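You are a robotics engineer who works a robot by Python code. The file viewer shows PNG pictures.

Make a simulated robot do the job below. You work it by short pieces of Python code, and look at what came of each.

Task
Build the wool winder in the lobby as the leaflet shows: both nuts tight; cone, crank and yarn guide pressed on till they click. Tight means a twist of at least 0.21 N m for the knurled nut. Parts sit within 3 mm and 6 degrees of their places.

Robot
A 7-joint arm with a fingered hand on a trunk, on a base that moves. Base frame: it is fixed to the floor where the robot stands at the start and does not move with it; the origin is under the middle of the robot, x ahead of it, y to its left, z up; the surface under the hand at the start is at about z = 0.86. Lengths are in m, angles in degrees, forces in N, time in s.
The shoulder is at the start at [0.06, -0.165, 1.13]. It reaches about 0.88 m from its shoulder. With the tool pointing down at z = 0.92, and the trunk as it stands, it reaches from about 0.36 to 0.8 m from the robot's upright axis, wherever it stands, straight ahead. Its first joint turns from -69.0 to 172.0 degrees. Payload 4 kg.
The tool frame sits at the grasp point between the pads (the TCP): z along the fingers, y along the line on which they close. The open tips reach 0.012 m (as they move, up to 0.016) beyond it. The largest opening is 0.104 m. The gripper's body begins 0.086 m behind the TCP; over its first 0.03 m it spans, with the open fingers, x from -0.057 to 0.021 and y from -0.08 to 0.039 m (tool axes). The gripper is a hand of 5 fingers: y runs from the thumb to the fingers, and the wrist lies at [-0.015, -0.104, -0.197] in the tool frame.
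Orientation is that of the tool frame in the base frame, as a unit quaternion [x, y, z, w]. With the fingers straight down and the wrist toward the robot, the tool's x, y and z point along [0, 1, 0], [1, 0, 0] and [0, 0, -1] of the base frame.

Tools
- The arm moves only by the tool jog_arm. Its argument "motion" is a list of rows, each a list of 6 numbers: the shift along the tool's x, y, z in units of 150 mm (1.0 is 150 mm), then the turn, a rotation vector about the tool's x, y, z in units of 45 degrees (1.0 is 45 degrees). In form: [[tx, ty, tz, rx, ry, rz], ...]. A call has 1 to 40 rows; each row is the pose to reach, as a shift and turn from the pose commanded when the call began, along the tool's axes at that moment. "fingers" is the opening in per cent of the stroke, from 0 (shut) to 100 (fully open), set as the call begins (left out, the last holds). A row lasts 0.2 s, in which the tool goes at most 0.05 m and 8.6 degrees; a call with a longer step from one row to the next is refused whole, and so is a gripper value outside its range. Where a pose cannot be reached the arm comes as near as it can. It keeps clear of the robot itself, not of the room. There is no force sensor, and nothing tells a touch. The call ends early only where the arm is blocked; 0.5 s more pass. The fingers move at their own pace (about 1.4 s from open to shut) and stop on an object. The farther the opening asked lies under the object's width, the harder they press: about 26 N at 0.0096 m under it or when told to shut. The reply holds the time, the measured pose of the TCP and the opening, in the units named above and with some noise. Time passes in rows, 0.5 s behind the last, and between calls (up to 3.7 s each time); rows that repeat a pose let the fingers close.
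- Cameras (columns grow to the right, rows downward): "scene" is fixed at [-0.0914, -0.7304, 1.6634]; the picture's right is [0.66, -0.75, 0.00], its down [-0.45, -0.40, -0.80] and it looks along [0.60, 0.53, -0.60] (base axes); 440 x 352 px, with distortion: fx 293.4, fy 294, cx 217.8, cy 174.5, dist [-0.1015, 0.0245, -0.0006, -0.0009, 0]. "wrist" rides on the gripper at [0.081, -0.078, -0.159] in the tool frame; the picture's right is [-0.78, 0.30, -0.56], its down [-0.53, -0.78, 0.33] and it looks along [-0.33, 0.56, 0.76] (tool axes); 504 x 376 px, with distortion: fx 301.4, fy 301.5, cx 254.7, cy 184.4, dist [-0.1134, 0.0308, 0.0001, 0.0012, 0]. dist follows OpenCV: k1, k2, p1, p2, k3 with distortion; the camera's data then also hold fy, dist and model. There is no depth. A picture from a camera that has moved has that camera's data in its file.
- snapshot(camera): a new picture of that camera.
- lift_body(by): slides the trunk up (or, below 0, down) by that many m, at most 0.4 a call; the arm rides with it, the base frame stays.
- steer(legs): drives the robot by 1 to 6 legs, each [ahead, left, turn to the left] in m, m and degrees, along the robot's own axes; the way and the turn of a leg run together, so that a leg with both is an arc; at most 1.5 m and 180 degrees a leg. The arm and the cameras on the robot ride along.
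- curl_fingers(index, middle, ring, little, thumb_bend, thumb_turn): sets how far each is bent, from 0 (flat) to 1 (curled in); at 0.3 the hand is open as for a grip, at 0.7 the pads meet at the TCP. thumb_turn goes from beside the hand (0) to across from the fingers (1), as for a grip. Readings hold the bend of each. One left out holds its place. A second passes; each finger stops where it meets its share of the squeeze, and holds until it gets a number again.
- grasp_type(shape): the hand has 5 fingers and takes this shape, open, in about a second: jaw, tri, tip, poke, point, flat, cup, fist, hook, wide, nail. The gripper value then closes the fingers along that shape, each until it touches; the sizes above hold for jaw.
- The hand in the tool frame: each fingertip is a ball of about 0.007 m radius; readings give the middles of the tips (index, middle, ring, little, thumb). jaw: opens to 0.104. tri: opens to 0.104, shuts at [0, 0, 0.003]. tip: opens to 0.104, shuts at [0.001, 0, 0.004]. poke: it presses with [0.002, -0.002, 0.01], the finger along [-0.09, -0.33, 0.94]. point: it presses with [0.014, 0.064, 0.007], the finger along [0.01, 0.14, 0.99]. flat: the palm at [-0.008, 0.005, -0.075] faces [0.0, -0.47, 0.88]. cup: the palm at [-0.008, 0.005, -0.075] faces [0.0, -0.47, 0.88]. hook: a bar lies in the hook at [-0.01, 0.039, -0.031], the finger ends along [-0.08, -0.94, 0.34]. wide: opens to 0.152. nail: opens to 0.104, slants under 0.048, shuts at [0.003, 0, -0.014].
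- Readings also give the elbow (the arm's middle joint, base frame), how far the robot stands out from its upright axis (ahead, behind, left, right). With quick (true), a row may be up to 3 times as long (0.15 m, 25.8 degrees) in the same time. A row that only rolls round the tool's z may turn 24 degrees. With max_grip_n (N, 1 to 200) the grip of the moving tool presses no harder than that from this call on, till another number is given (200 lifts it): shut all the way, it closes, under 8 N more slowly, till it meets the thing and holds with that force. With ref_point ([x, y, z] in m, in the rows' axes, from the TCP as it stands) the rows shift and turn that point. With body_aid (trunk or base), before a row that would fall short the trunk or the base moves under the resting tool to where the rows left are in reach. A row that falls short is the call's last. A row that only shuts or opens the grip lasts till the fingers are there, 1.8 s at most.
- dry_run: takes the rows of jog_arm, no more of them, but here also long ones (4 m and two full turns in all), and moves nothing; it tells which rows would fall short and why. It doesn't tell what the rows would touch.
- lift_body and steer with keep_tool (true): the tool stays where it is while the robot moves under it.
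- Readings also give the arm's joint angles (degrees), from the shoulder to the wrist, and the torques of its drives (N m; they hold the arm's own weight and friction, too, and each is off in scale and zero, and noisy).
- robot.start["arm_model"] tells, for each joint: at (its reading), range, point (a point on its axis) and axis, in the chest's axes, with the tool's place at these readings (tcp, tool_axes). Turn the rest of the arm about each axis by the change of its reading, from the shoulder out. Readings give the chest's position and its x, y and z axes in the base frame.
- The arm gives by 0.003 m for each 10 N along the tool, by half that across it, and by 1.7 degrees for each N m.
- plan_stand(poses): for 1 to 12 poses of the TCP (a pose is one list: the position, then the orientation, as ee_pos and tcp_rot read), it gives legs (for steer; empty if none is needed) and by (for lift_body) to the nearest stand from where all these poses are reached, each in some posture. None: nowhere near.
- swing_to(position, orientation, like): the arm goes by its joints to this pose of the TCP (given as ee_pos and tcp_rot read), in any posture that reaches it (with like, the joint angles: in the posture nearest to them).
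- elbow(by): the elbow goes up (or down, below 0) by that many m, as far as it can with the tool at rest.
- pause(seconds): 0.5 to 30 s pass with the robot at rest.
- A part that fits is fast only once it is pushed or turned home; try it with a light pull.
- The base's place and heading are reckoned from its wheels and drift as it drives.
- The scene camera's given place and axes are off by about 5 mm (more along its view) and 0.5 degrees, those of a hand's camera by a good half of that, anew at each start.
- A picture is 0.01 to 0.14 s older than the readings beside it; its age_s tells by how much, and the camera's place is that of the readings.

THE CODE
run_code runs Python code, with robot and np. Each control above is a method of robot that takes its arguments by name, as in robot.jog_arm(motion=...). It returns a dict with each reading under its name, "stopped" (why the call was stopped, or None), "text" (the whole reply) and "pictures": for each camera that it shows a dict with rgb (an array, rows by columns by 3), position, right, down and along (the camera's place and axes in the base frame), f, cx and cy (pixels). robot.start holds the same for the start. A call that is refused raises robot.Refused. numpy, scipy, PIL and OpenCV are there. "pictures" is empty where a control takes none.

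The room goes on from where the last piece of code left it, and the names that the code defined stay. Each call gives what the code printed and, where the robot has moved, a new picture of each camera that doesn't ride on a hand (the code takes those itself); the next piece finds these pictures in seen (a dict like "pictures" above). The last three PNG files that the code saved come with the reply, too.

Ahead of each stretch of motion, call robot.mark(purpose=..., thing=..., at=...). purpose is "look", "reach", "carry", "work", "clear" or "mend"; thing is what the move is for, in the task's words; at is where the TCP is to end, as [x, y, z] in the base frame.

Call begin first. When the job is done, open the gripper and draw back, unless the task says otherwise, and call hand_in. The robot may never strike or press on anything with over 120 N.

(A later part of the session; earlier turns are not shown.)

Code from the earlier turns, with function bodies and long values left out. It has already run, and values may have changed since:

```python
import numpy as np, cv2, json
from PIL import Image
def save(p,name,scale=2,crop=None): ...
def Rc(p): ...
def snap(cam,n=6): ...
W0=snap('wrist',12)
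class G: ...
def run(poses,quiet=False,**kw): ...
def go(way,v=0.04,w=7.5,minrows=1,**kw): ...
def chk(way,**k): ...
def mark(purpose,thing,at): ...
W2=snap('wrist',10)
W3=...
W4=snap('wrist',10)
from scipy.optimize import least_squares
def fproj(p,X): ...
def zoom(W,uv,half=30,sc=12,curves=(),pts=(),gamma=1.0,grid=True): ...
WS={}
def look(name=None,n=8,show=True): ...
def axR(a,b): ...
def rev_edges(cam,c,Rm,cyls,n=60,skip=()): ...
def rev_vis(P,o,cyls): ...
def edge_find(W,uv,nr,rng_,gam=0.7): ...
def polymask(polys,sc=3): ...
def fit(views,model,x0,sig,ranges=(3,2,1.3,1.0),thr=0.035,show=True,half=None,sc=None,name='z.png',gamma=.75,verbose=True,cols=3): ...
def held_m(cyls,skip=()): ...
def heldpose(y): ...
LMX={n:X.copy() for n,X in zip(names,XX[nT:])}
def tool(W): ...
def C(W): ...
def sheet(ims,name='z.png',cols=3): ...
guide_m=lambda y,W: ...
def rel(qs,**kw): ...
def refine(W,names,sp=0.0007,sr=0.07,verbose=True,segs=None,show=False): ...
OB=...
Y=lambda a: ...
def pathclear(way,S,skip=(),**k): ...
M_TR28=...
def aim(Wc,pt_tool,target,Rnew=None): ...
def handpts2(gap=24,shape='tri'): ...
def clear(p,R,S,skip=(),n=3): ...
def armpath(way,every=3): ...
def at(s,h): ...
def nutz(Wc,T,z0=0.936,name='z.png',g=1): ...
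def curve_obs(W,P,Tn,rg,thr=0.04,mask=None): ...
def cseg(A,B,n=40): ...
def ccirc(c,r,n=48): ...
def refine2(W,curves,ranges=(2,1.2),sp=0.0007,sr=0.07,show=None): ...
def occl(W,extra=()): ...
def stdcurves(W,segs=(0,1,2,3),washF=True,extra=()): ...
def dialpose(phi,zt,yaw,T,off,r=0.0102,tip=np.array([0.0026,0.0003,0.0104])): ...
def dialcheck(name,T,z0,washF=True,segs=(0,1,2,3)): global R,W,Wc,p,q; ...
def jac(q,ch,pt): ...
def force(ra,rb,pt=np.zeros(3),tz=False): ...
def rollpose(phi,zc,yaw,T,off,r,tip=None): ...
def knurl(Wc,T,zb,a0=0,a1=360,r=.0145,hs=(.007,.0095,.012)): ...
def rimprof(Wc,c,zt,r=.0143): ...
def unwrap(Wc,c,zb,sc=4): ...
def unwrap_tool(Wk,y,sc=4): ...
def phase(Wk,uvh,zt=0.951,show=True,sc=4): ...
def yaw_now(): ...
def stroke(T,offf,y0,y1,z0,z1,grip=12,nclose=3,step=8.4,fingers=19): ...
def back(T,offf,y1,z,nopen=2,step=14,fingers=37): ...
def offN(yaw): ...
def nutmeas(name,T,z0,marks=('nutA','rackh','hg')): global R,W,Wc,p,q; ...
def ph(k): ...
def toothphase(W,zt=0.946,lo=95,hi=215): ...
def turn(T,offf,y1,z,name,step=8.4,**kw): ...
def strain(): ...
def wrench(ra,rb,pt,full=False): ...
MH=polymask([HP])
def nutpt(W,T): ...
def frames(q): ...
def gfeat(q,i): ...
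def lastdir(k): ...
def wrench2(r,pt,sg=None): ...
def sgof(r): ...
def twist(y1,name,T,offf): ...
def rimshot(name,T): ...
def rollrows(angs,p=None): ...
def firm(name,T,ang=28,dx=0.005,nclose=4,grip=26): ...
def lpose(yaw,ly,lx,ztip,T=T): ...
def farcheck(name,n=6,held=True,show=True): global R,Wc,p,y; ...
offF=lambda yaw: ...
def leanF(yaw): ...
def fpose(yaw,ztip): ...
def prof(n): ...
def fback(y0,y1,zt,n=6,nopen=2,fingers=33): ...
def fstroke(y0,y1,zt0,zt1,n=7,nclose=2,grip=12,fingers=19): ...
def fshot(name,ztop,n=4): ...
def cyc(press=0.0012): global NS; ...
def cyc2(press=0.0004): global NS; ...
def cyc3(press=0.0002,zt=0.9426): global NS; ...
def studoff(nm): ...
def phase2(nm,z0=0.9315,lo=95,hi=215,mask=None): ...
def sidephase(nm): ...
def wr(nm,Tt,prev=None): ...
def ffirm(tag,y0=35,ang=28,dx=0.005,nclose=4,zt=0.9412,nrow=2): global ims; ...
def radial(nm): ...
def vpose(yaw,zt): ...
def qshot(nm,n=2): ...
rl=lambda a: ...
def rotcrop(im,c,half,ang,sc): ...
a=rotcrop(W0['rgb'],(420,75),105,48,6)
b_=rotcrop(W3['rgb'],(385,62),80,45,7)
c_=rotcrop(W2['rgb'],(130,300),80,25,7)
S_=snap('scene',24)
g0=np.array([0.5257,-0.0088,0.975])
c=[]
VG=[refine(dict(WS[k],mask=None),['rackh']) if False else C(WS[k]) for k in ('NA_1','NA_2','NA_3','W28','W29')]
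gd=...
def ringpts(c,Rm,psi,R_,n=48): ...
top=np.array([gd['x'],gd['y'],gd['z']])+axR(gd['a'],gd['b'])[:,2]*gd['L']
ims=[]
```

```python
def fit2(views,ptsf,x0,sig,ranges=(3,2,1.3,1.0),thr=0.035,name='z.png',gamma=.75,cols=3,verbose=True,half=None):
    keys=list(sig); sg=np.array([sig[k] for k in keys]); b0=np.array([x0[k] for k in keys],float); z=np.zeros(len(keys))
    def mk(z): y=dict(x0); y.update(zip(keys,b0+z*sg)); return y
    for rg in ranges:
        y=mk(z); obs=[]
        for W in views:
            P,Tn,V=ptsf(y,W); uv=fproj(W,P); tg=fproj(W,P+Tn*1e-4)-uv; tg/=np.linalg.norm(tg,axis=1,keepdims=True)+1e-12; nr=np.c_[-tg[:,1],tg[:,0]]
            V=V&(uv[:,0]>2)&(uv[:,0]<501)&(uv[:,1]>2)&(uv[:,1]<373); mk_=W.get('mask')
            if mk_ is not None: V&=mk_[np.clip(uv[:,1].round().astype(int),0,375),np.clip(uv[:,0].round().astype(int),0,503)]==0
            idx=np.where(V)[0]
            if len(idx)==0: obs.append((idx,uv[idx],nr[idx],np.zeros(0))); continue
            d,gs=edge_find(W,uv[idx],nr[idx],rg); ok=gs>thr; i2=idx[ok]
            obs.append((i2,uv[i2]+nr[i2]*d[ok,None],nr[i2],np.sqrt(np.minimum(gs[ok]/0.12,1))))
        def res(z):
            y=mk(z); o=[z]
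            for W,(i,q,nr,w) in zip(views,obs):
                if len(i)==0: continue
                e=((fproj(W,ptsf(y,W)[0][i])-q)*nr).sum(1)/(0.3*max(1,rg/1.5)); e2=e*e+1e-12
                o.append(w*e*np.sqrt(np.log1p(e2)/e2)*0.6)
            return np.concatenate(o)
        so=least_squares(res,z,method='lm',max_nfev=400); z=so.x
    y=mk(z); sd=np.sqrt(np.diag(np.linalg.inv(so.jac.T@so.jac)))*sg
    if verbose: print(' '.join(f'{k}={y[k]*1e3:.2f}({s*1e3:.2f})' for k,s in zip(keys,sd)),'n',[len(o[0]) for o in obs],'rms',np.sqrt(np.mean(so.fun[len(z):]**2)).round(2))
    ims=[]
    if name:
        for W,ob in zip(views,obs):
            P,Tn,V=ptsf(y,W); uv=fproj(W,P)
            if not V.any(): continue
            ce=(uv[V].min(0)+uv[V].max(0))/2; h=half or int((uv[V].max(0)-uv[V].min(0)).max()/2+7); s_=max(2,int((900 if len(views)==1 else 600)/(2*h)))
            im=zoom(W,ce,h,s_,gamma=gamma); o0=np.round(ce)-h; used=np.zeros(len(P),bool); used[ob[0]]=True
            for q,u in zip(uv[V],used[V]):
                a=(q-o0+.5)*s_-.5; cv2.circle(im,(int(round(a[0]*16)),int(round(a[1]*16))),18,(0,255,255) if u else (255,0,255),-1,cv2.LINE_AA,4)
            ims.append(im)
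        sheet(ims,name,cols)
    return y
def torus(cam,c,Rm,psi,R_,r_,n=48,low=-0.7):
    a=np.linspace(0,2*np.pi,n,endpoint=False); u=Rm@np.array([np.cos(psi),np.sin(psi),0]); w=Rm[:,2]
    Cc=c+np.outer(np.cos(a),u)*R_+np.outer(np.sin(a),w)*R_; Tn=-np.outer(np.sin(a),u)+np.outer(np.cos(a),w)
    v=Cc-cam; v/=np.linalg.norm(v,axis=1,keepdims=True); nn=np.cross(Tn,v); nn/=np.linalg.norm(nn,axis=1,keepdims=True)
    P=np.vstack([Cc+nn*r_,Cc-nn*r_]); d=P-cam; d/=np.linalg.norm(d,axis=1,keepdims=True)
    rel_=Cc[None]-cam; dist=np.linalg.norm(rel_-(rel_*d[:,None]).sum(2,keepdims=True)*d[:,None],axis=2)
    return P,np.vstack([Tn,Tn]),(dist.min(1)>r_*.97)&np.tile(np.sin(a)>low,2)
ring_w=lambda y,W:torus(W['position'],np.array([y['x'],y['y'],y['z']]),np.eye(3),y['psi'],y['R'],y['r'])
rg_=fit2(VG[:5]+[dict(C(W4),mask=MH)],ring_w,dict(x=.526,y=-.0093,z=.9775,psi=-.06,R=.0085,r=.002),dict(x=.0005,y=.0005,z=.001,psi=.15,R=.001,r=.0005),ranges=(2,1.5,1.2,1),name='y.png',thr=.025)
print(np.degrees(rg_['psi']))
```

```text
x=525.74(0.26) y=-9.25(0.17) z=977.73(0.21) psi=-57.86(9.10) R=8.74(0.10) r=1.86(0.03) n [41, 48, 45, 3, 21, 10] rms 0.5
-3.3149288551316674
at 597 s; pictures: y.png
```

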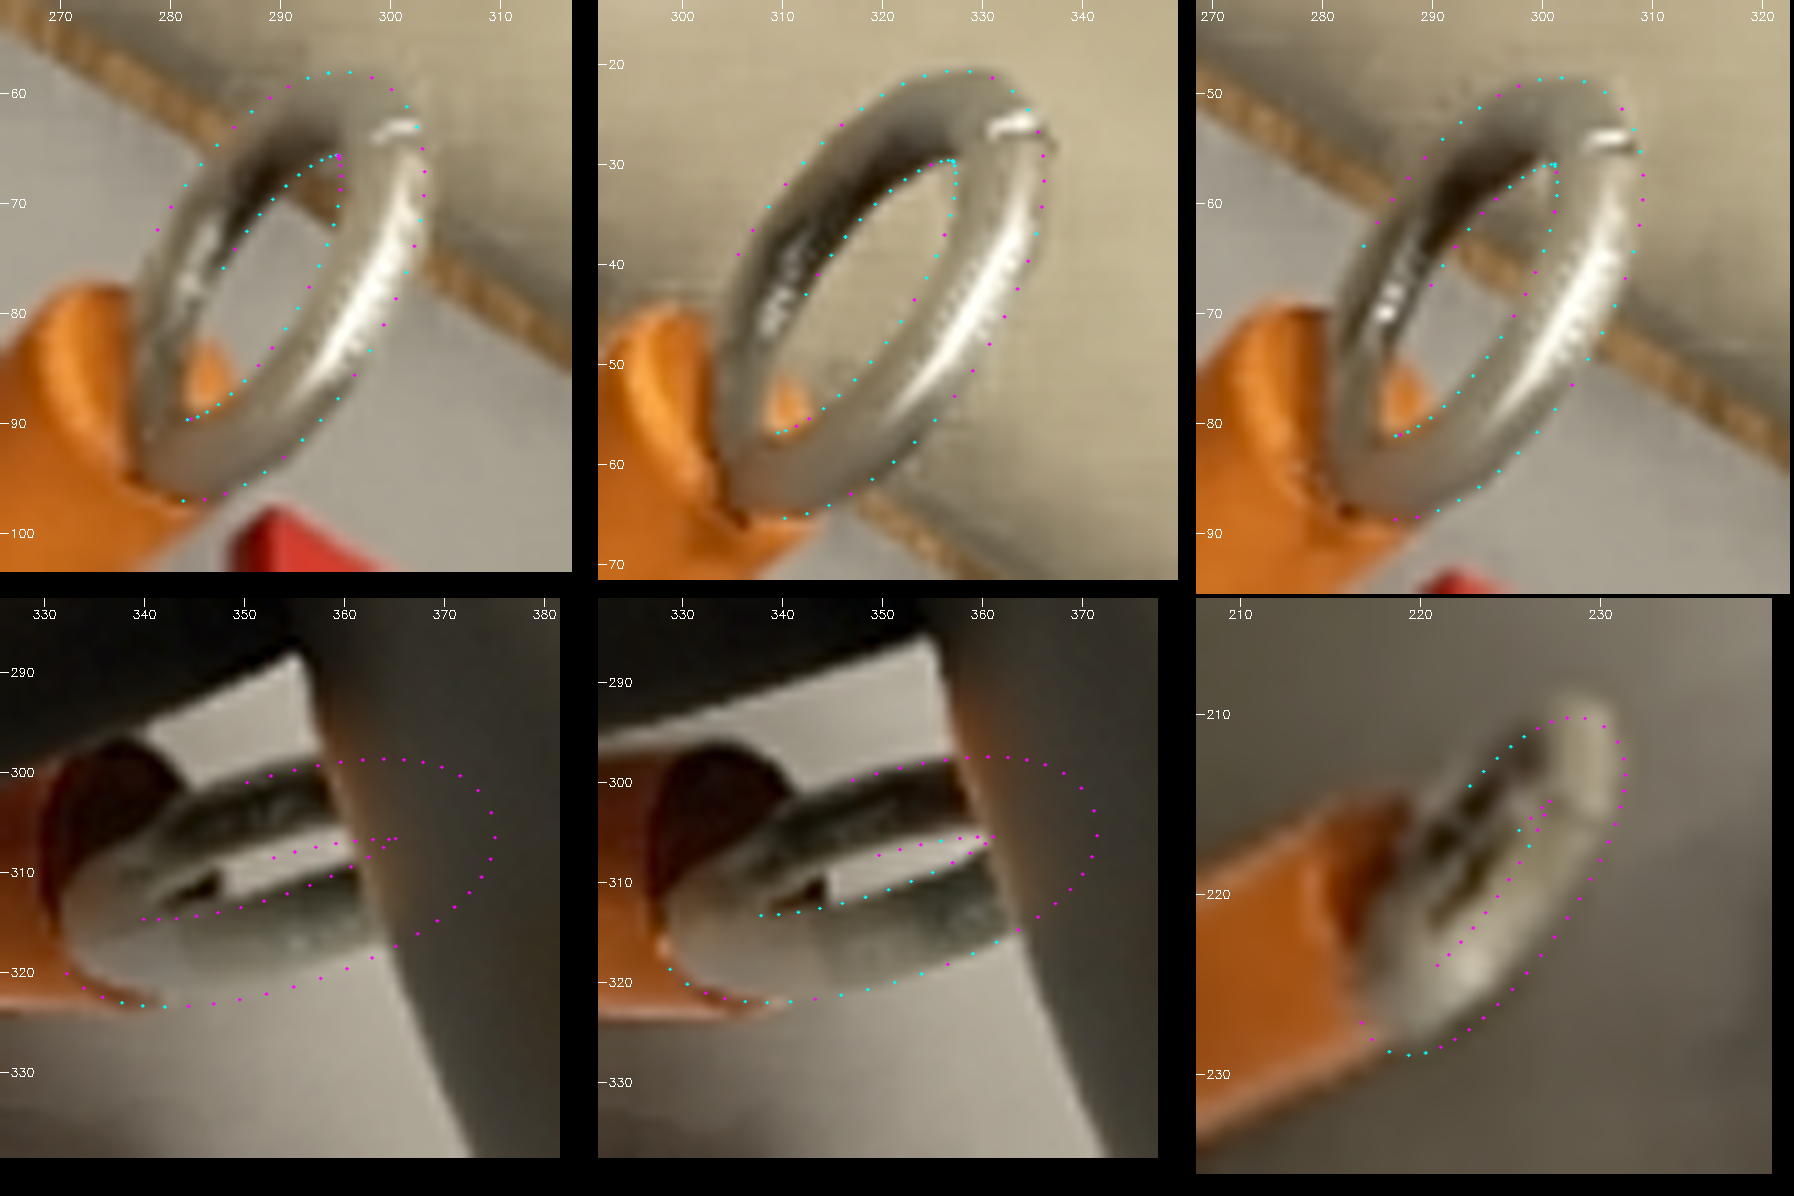

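```python
OB['guide']=((0.5257,-0.0093),0.0063,0.9685); OB['guidering']=((0.5257,-0.0093),0.0107,0.9885)
S30=handpts2(32); S12=handpts2(12); HG=np.array(LMX['hg']); print(HG)
gp=np.array([0.5257,-0.0093,0.954])
for yw in (-35,-40,-45,-50,-55):
    print(yw,clear(gp,Y(yw),S30,skip=('guide','guidering'),n=3),clear(gp+[0,0,.016],Y(yw),S12,skip=('guide','guidering'),n=3),'| place',clear(np.r_[HG[:2],0.958],Y(yw+90),S30,n=4))
YG=-45
Rg=G.rfix.T@Y(YG); tx=Y(YG)[:,0]
pre=gp-tx*0.028+[0,0,0.004]
way=[(G.p+[-.001,-.001,0.018],G.rfix.T@Y(-8)),(np.array([0.575,-0.372,0.978]),G.rfix.T@Y(-6)),(np.array([0.51,-0.27,0.985]),G.rfix.T@Y(-16)),(np.array([0.48,-0.11,0.970]),G.rfix.T@Y(-38)),(pre-[0,.0015,.001],Rg)]
pathclear(way,handpts2(36),skip=()); r=chk(way); armpath(way,3)
```

```text
[ 0.5271 -0.4175  0.8877]
-35 [(45.4, 'shelf'), (70.6, 'crankhub'), (81.4, 'rack')] [(36.7, 'shelf'), (89.9, 'crankhub'), (96.7, 'rack')] | place [(3.3, 'brass'), (12.5, 'disc'), (20.0, 'br3'), (20.5, 'br4')]
-40 [(37.7, 'shelf'), (70.7, 'crankhub'), (80.2, 'rack')] [(27.6, 'shelf'), (90.2, 'crankhub'), (96.2, 'rack')] | place [(1.8, 'brass'), (12.5, 'disc'), (20.0, 'br3'), (20.7, 'br4')]
-45 [(31.0, 'shelf'), (71.1, 'crankhub'), (79.1, 'rack')] [(19.1, 'shelf'), (90.6, 'crankhub'), (95.7, 'rack')] | place [(1.1, 'brass'), (12.5, 'disc'), (20.0, 'br3'), (20.8, 'br4')]
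-50 [(25.8, 'shelf'), (71.6, 'crankhub'), (78.0, 'rack')] [(11.9, 'shelf'), (91.1, 'crankhub'), (95.3, 'rack')] | place [(1.3, 'brass'), (12.5, 'disc'), (20.0, 'br3'), (20.6, 'br4')]
-55 [(22.7, 'shelf'), (71.0, 'crankhub'), (77.0, 'rack')] [(7.1, 'shelf'), (90.5, 'crankhub'), (94.9, 'rack')] | place [(2.2, 'brass'), (12.5, 'disc'), (20.0, 'br3'), (20.5, 'br4')]
[(2.2, 'nutF'), (5.6, 'disc'), (5.9, 'brass'), (8.9, 'bracket'), (13.1, 'br4'), (13.1, 'br5'), (14.7, 'studF')]
12 every row is in reach

[  86.   68. -101.   90.   64.  -46.   44.] 0.0 elbow [ 0.2  -0.48  1.23] wrist [ 0.5  -0.38  1.16]
[ 77.  75. -86. 114.  51. -62.  61.] 0.0 elbow [ 0.16 -0.49  1.22] wrist [ 0.42 -0.31  1.18]
[ 73.  60. -84. 126.  41. -89.  92.] 0.0 elbow [ 0.24 -0.45  1.19] wrist [ 0.39 -0.17  1.18]
[  82.   34.  -97.  119.   49. -105.  123.] 0.0 elbow [ 0.35 -0.34  1.2 ] wrist [ 0.39 -0.03  1.16]
[  88.   22. -103.  108.   56. -102.  132.] 0.0 elbow [ 0.38 -0.28  1.23]
at 597 s; pictures: scene
```

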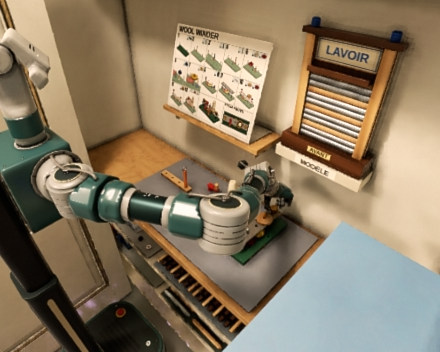

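```python
gp=np.array([0.5257,-0.0093,0.959])
pre=gp-tx*0.026+[0,0,0.002]
way=[(G.p+[-.001,-.001,0.018],G.rfix.T@Y(-8)),(np.array([0.575,-0.372,0.979]),G.rfix.T@Y(-6)),(np.array([0.51,-0.27,0.985]),G.rfix.T@Y(-16)),(np.array([0.48,-0.11,0.972]),G.rfix.T@Y(-38)),(pre-Y(YG)[:,1]*0.0013-[-.0006,.0018,.001],Rg)]
mark('reach','yarn guide',gp)
go(way,v=0.036,w=6,fingers=32)
W=look('G_1',n=8); Wc=C(W); Wc['mask']=MH
g1=fit([Wc],guide_m,dict(gd,r=.00625),dict(x=.002,y=.002,a=.01,b=.01),sc=8)
p,R=tool(Wc); ax=axR(g1['a'],g1['b'])[:,2]; gc=np.array([g1['x'],g1['y'],g1['z']])+ax*0.072; print(gc,(R.T@(gc-p)*1e3).round(1))
```

```text
t 600.0 stop None pos [ 0.5044 -0.0294  0.9598] err mm [-2.6 -0.8 -0.2] rot [-0.2 -0.1 -0.1] gap 0.0325 q [87.4, 22.2, -102.5, 108.4, 55.9, -103.5, 131.9]
tool [ 0.5042 -0.0283  0.959 ] off mm [-2.84  0.22 -0.96] rot [-0.22  0.09 -0.18]
x=525.45(0.13) y=-9.42(0.24) a=-3.23(2.93) b=-2.06(2.01) n [89] rms 0.35
[ 0.5253 -0.0092  0.9555] [28.5  1.3  3.4]
at 600 s; pictures: scene, w.png, z.png
```

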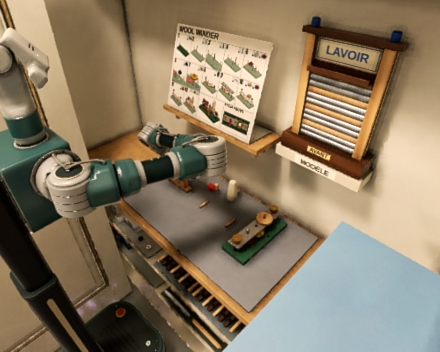

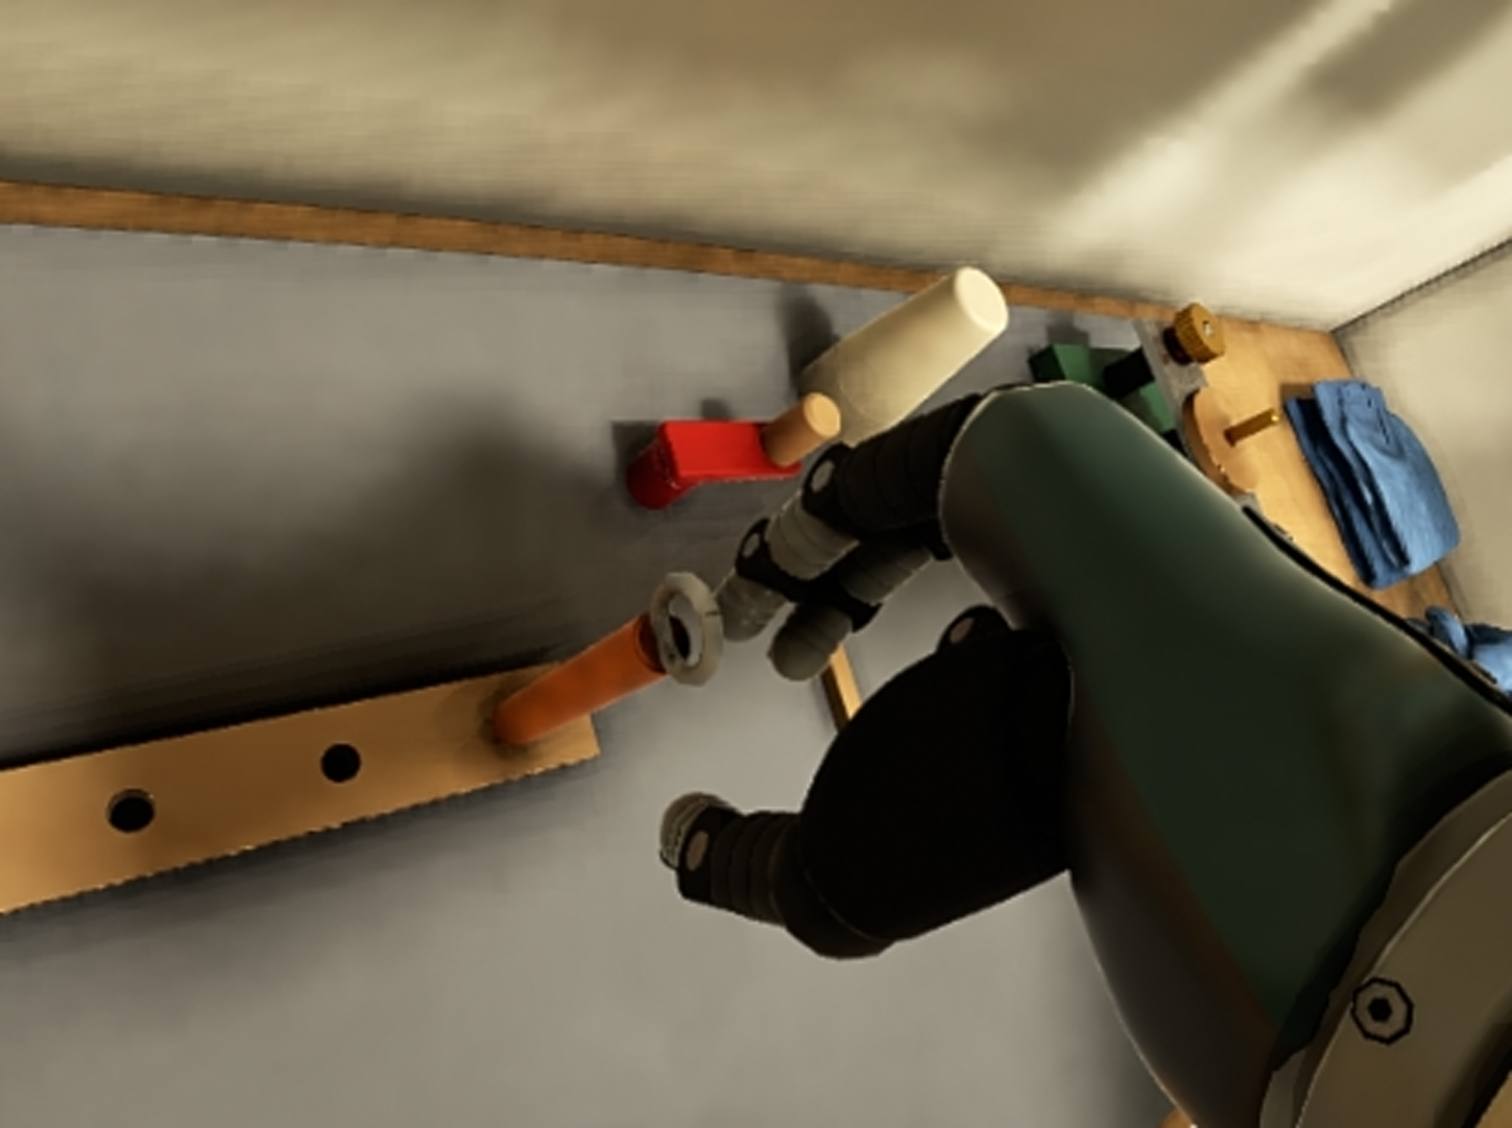

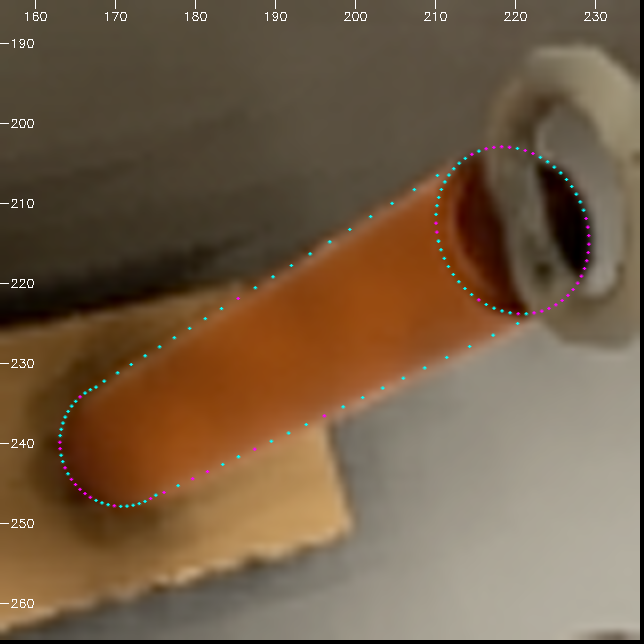

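```python
e=aim(Wc,np.array([0,0.0013,0.0035]),gc+[0,0,0.0005],Y(YG)); print((e[0]-G.p)*1e3)
go([e],v=0.012,fingers=24)
W=look('G_2',n=8); Wc=C(W); Wc['mask']=M_TR28
g2=fit([Wc],guide_m,dict(g1),dict(x=.002,y=.002,a=.006,b=.006),sc=8)
p,R=tool(Wc); ax=axR(g2['a'],g2['b'])[:,2]; gc=np.array([g2['x'],g2['y'],g2['z']])+ax*0.072; print(gc,(R.T@(gc-p)*1e3).round(1),G.last['fingertips'])
```

```text
[20.2284 20.0777  0.4606]
t 601.2 stop None pos [ 0.5262 -0.009   0.9602] err mm [-1.  -0.5 -0.3] rot [-0.3 -0.1 -0.2] gap 0.0252 q [87.1, 18.4, -101.5, 102.1, 56.0, -102.5, 129.3]
tool [ 0.5261 -0.0073  0.9615] off mm [-1.14  1.14  1.02] rot [-0.26  0.2  -0.07]
x=525.64(0.09) y=-9.78(0.12) a=0.07(1.95) b=-0.38(1.65) n [92] rms 0.31
[ 0.5256 -0.0098  0.9555] [-2.   1.4  6. ] [[0.0078, 0.0197, 0.0038], [-0.0095, 0.0199, 0.0037], [-0.025, -0.0064, -0.0559], [-0.0368, -0.0084, -0.0604], [-0.0006, -0.0199, 0.0031]]
at 601 s; pictures: scene, w.png, z.png
```

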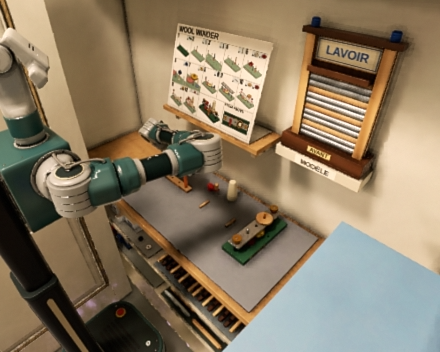

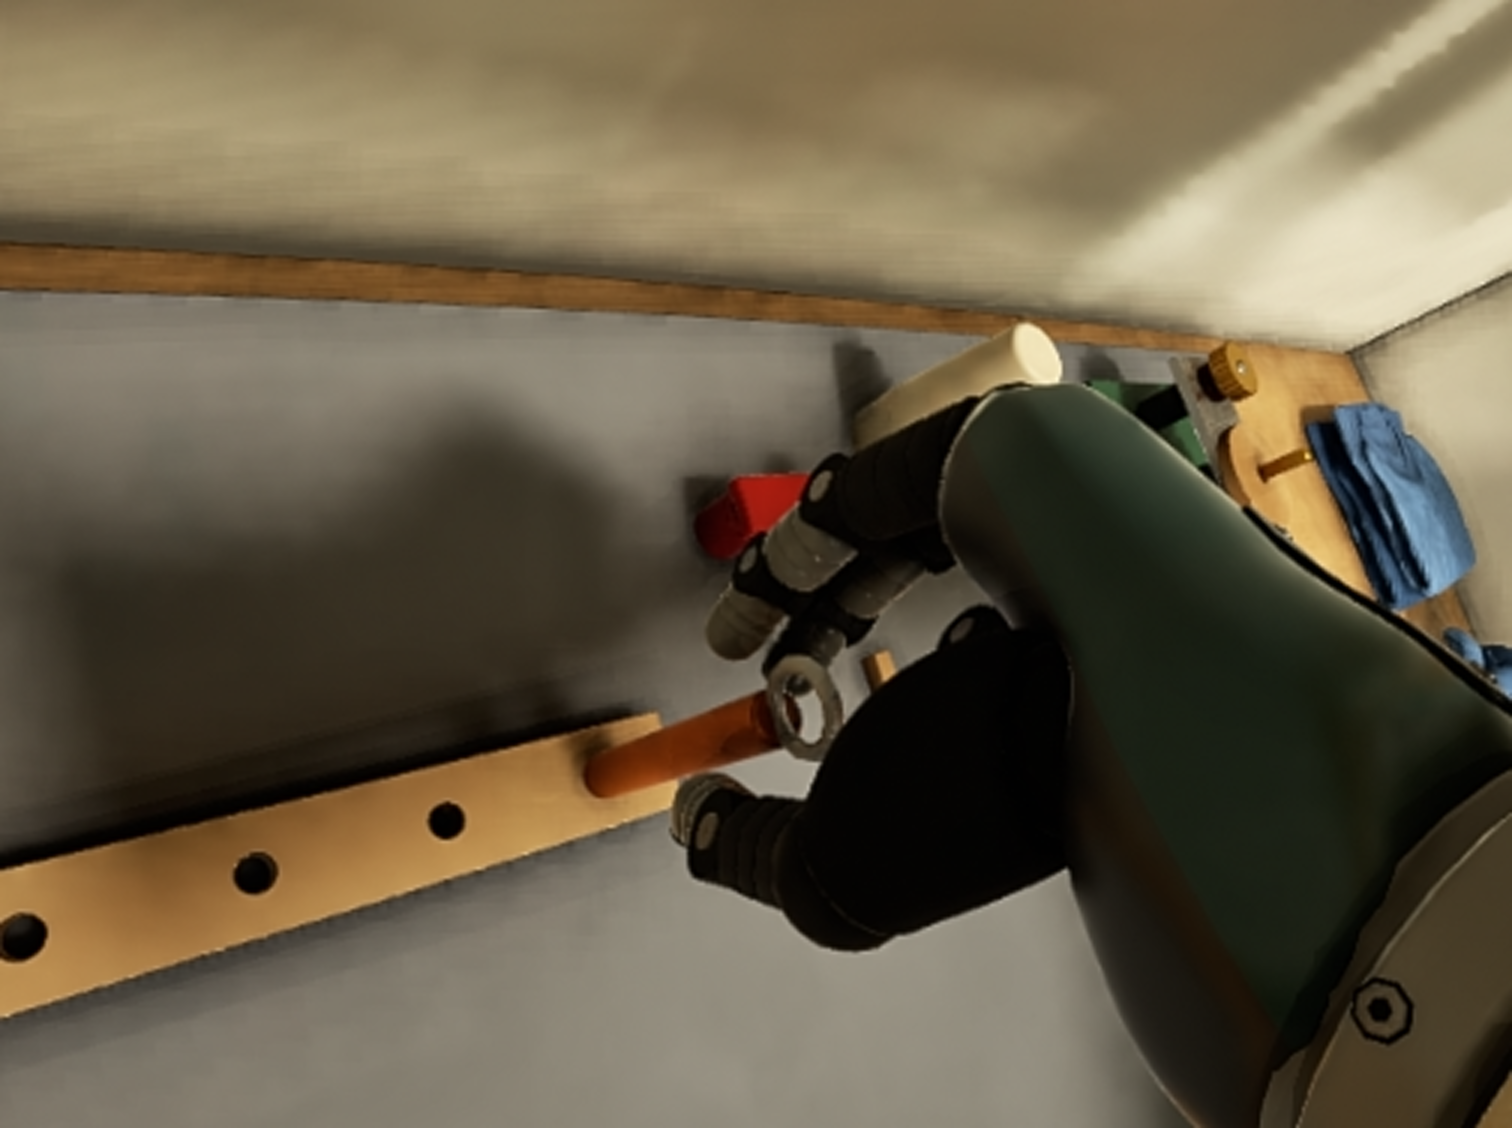

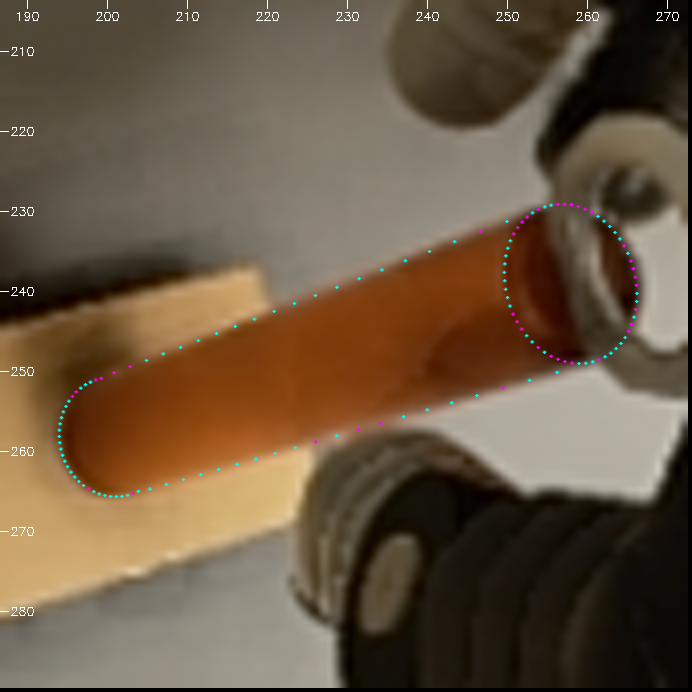

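```python
b=G.p-tx*0.0012-[0,0,0.0015]
run([(b,G.R)]*4,fingers=0,max_grip_n=10)
hg_m=held_m(lambda y:[(y['r'],0,y['r'],y['L'])])
def ring_h(y,W):
    p,R=tool(W); Rm=R@np.diag([1,-1,-1.])@axR(y['a'],y['b']); c=p+R@np.array([y['x'],y['y'],y['z']])+Rm[:,2]*0.0942
    return torus(W['position'],c,Rm,y['psi'],.00875,.00186)
def guide_h(y,W,pin=False):
    p,R=tool(W); Rm=R@np.diag([1,-1,-1.])@axR(y['a'],y['b']); c=p+R@np.array([y['x'],y['y'],y['z']])
    cy=[(.00625,0,.00625,.085)]+([(y['rp'],-y['Lp'],y['rp'],0)] if pin else [])
    P,Tn,I,Pl,o=rev_edges(W['position'],c,Rm,cy,skip=('0t','1t')); V=rev_vis(Pl,o,cy)
    P2,T2,V2=ring_h(y,W)
    return np.vstack([P,P2]),np.vstack([Tn,T2]),np.r_[V,V2]
W=look('G_3',n=8); Wc=C(W); Wc['mask']=None
print(G.last['fingertips']); wrench2(G.last,np.array([0,0,.004]))
save(W,'z.png',8,crop=(180,180,310,300))
```

```text
t 602.4 stop None pos [ 0.5263 -0.0103  0.9584] err mm [-0.1 -1.  -0.6] rot [-0.3 -0.1 -0.2] gap 0.0081 q [87.0, 18.5, -101.7, 102.2, 55.8, -102.4, 129.4]
tool [ 0.5263 -0.0083  0.9597] off mm [-0.11  1.02  0.78] rot [-0.39  0.13 -0.14]
[[0.0091, 0.0079, 0.0038], [-0.0097, 0.011, 0.004], [-0.025, -0.0064, -0.0559], [-0.0368, -0.0084, -0.0604], [0.0006, -0.0147, 0.003]]
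F [-0.3  0.   0.7] Mz -0.021 sd [0.55 0.45 0.74 0.07] res [ 0.01 -0.06  0.03 -0.08  0.01 -0.   -0.  ]
at 602 s; pictures: scene, w.png, z.png
```

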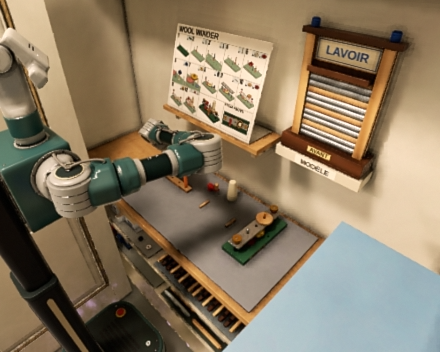

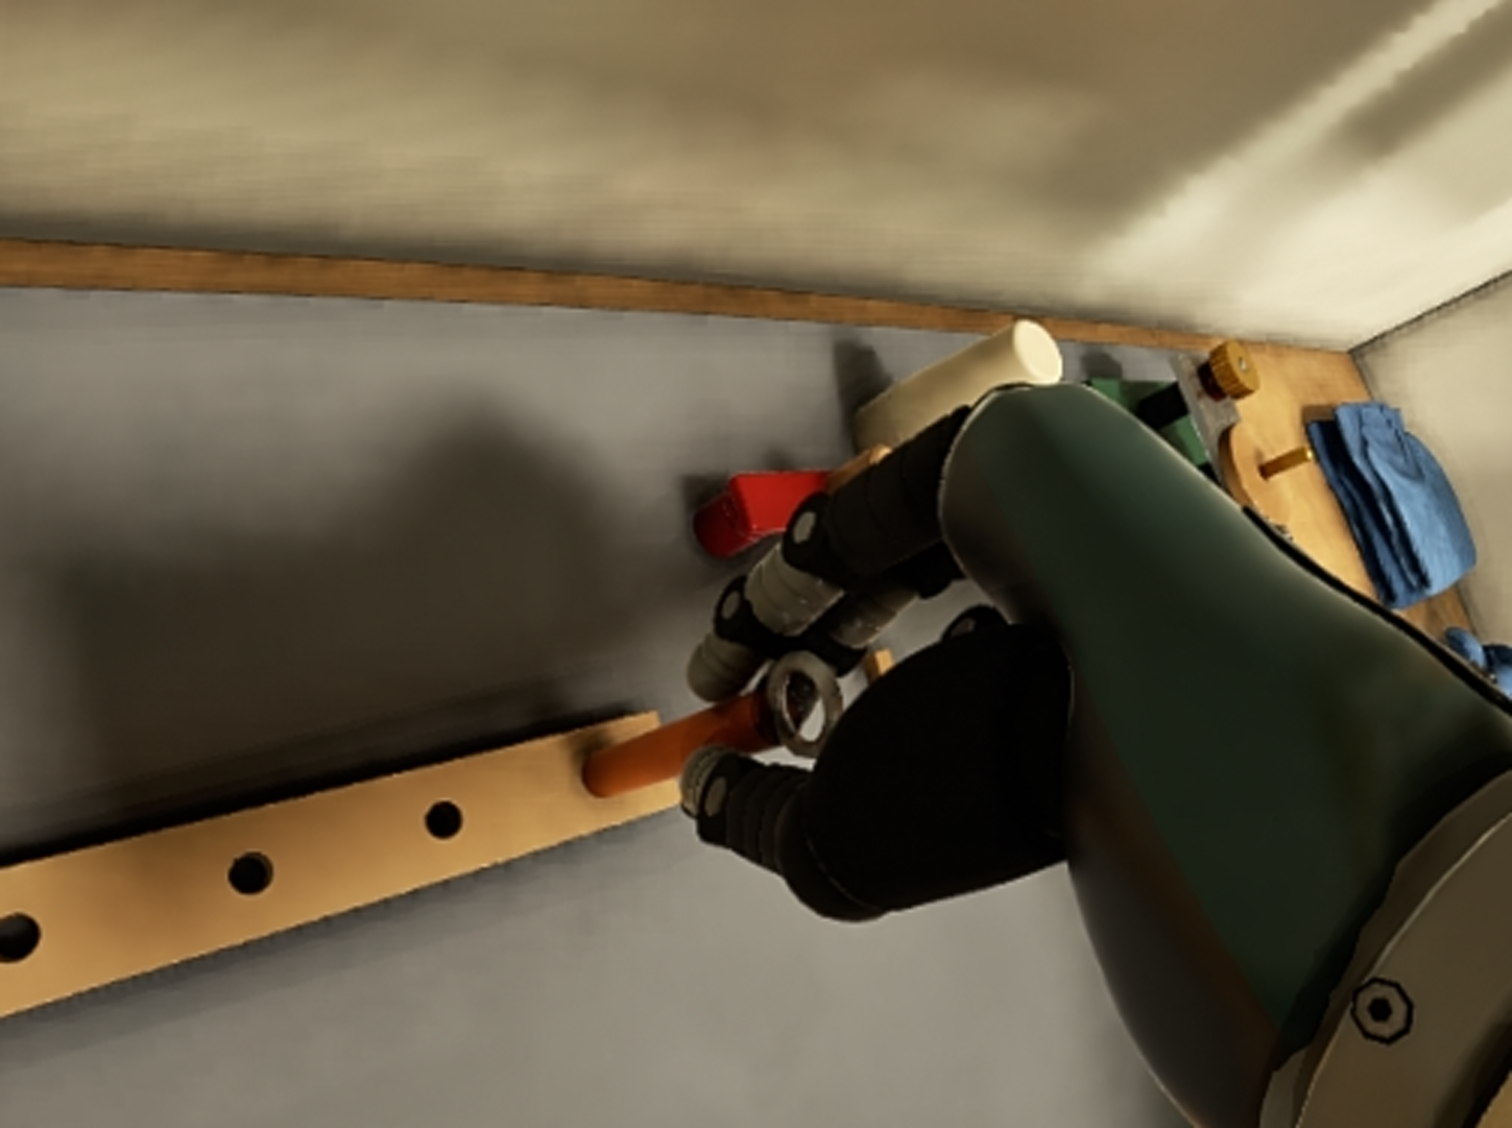

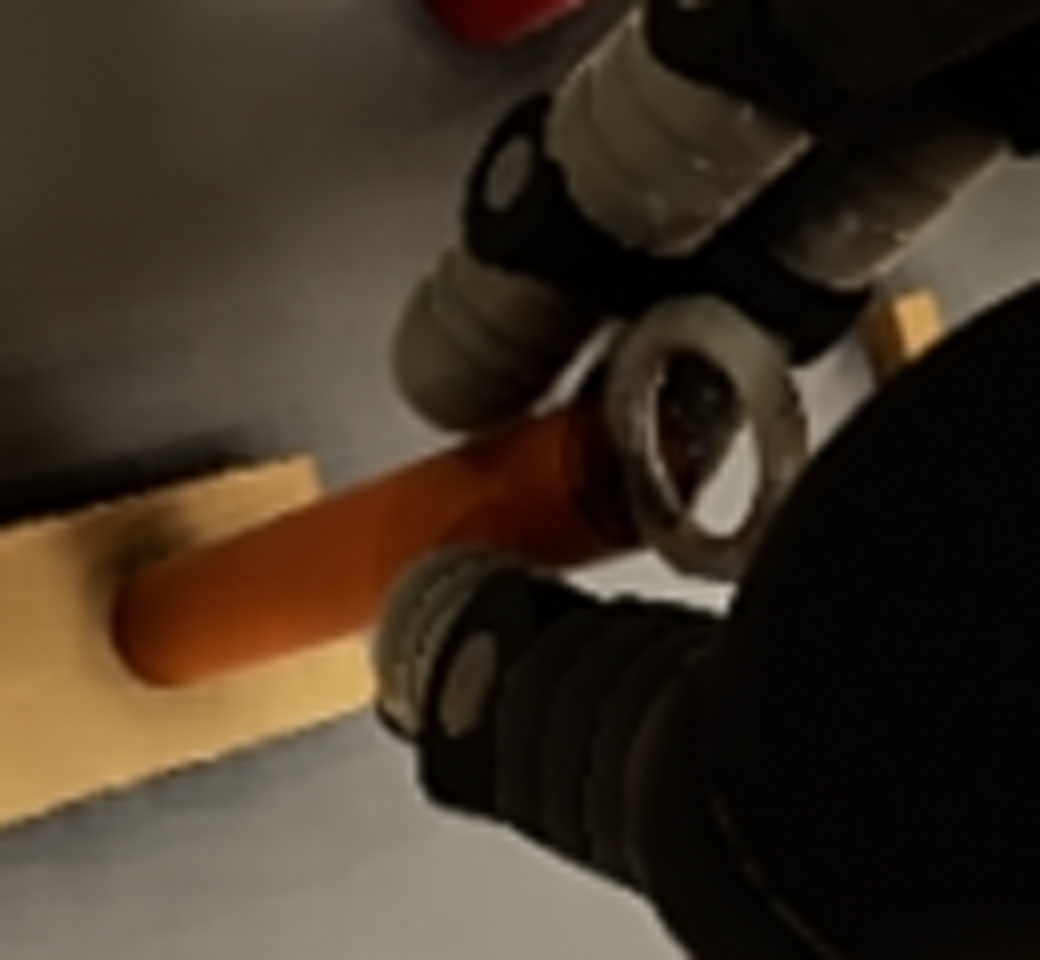

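```python
mark('carry','yarn guide',[0.527,-0.4175,0.965])
rel([(0,0,3),(0,0,8),(0,0,14),(0,0,18)])
OB.pop('guide'); OB.pop('guidering')
W=look('G_4',n=8); Wc=C(W)
M_G=polymask([[(680,745),(720,742),(765,762),(815,762),(835,710),(880,675),(945,650),(945,600),(1512,600),(1512,1128),(680,1128)],[(683,690),(690,640),(715,585),(790,500),(960,400),(1060,380),(1512,700),(950,600),(865,675),(840,680),(825,645),(775,650),(745,685),(720,703),(700,703)]])
Wc['mask']=M_G
yg=fit2([Wc],lambda y,W:guide_h(y,W,True),dict(x=-.0008,y=0.,z=.0757,a=0.,b=0.,psi=np.radians(-48.3),rp=.004,Lp=.010),dict(x=.003,y=.003,z=.001,a=.04,b=.04,psi=.3,rp=.0005,Lp=.003),ranges=(4,3,2,1.3,1),thr=.025)
print(np.degrees(yg['psi']),G.last['fingertips'])
```

```text
t 603.7 stop None pos [ 0.5248 -0.0109  0.9775] err mm [-1.6 -1.6  0.5] rot [-0.3 -0.1 -0.2] gap 0.0054 q [88.4, 18.9, -100.0, 103.2, 57.3, -104.1, 128.7]
tool [ 0.5249 -0.0074  0.9782] off mm [-1.51  1.9   1.21] rot [-0.15  0.16 -0.15]
x=0.33(0.30) y=0.90(0.29) z=75.74(0.91) a=-7.71(2.74) b=-3.06(3.21) psi=-684.88(29.57) rp=4.80(0.13) Lp=17.00(0.60) n [112] rms 0.36
-39.24055395443748 [[0.0077, 0.0061, 0.0026], [-0.0096, 0.0087, 0.0046], [-0.024, -0.0054, -0.0648], [-0.0357, -0.0054, -0.0695], [0.0009, -0.011, 0.0023]]
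at 604 s; pictures: scene, w.png, z.png
```

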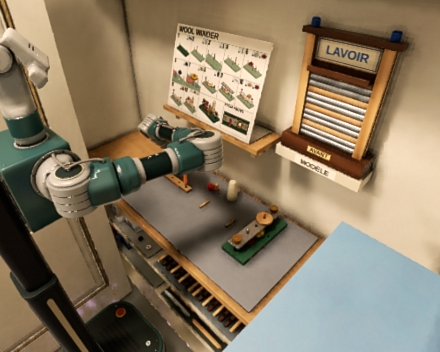

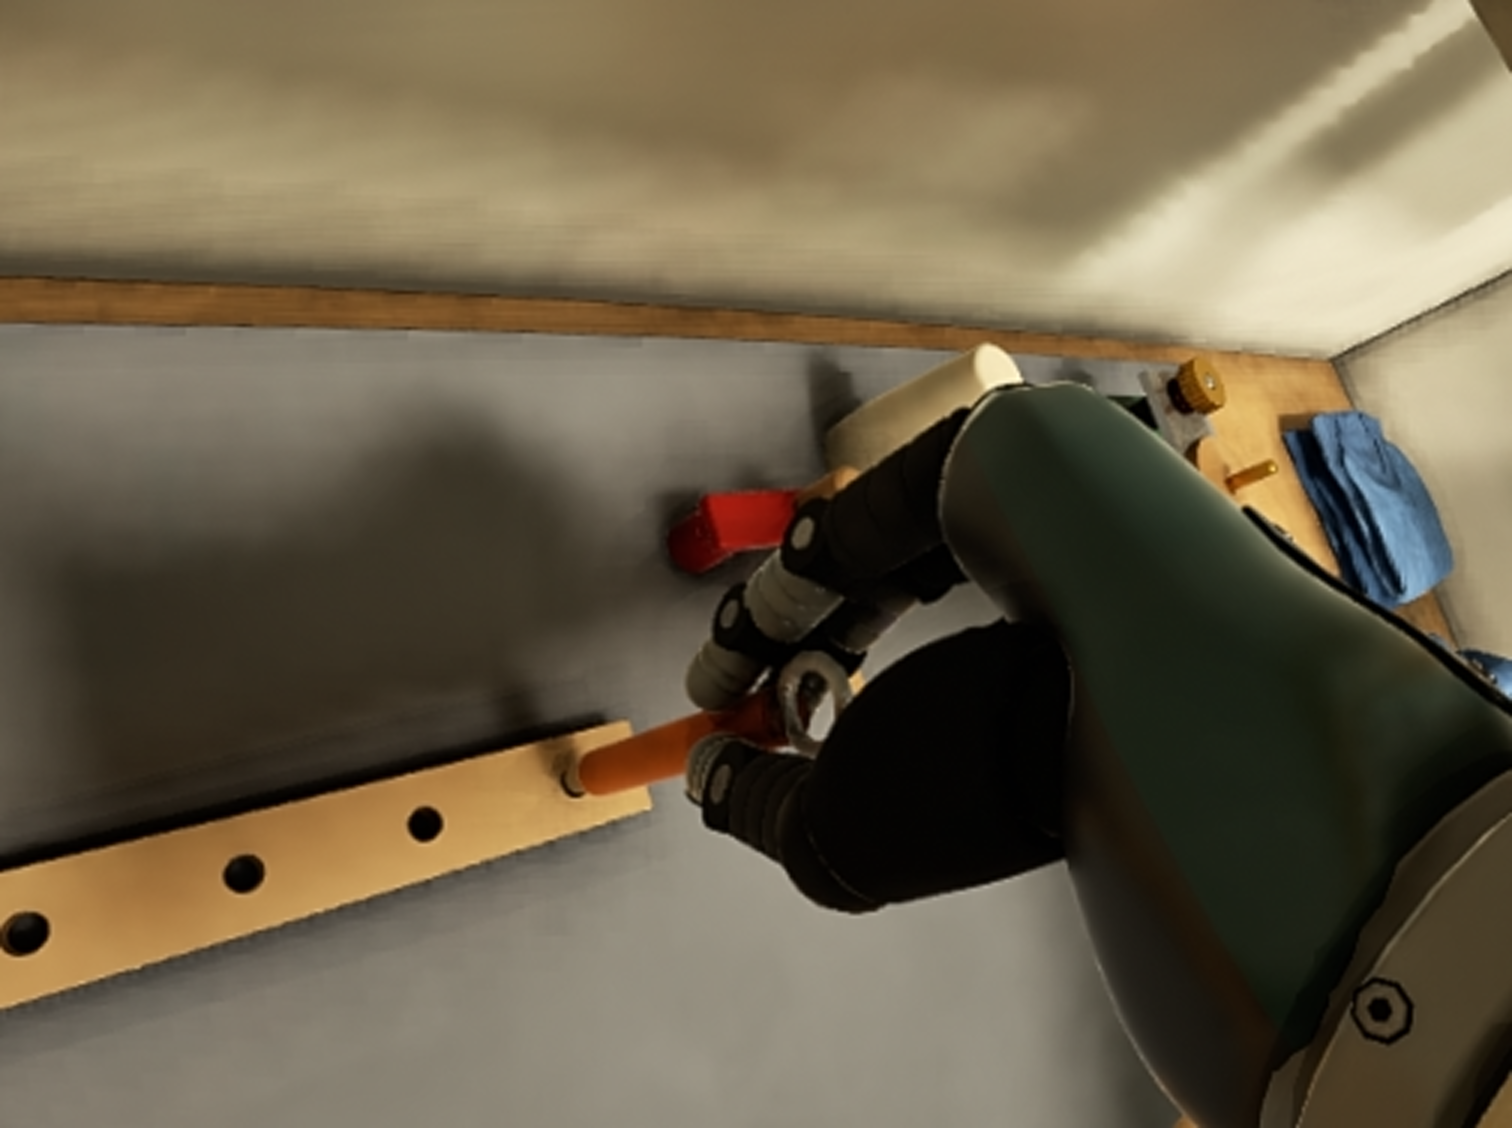

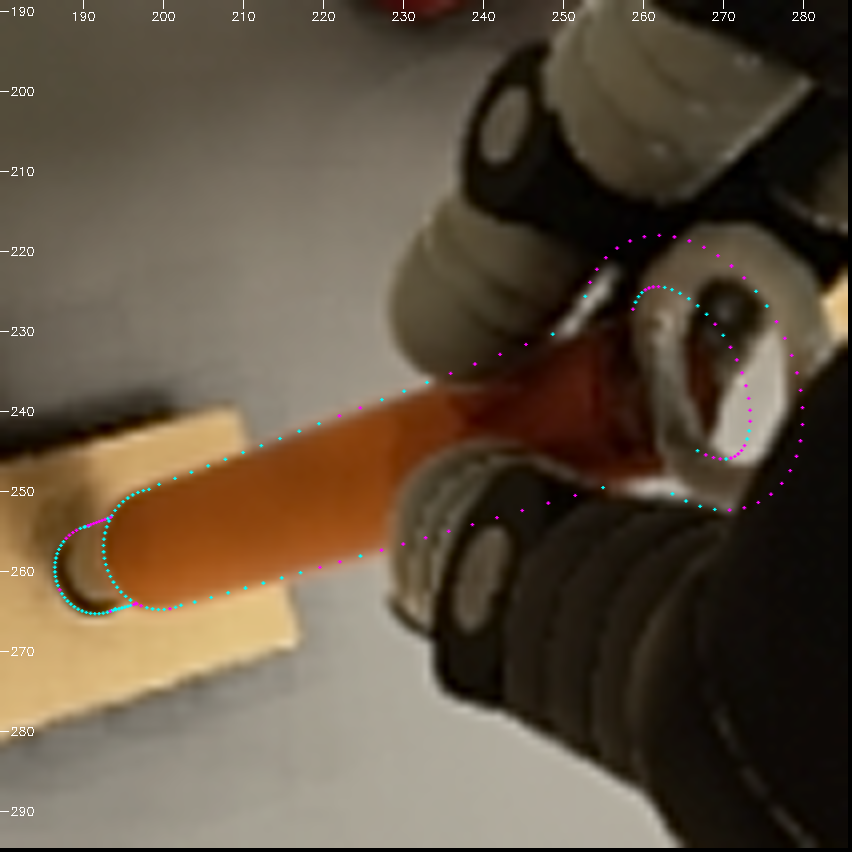

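```python
def tst(nm,x0,sig,name):
    Wk=C(WS[nm]); Wk['mask']=M_G
    y=fit2([Wk],lambda y,W:guide_h(y,W,False),x0,sig,ranges=(3,2,1.3,1),thr=.02,name=name)
    c_,d_=heldpose(y); print(nm,'psi',np.degrees(y['psi']).round(1),'at grip',((c_-d_*(c_[2]-.0035)/d_[2])*1e3).round(1),'axis',d_.round(3)); return y
y3=tst('G_3',dict(x=-.0008,y=0.,z=.0757,a=0.,b=-0.02,psi=np.radians(-48.3)),dict(x=.003,y=.003,z=.002,a=.04,b=.04,psi=.3),'y.png')
y4=tst('G_4',dict(x=.0003,y=.0009,z=.0745,a=-0.02,b=-0.04,psi=np.radians(-48.3)),dict(x=.003,y=.003,z=.003,a=.04,b=.04,psi=.3),'z.png')
save(WS['G_4'],'a.png',24,crop=(175,240,215,275))
```

```text
x=-0.21(0.34) y=0.45(0.33) z=74.85(1.05) a=1.74(3.25) b=-4.47(3.45) psi=-898.90(17.61) n [92] rms 0.3
G_3 psi -51.5 at grip [-0.5  0.6  3.5] axis [ 0.004 -0.002  1.   ]
x=0.72(0.59) y=0.86(0.60) z=74.90(1.91) a=-35.13(4.81) b=-32.69(5.24) psi=-938.69(38.30) n [55] rms 0.28
G_4 psi -53.8 at grip [-1.6 -1.7  3.5] axis [0.033 0.035 0.999]
at 604 s; pictures: y.png, z.png, a.png
```

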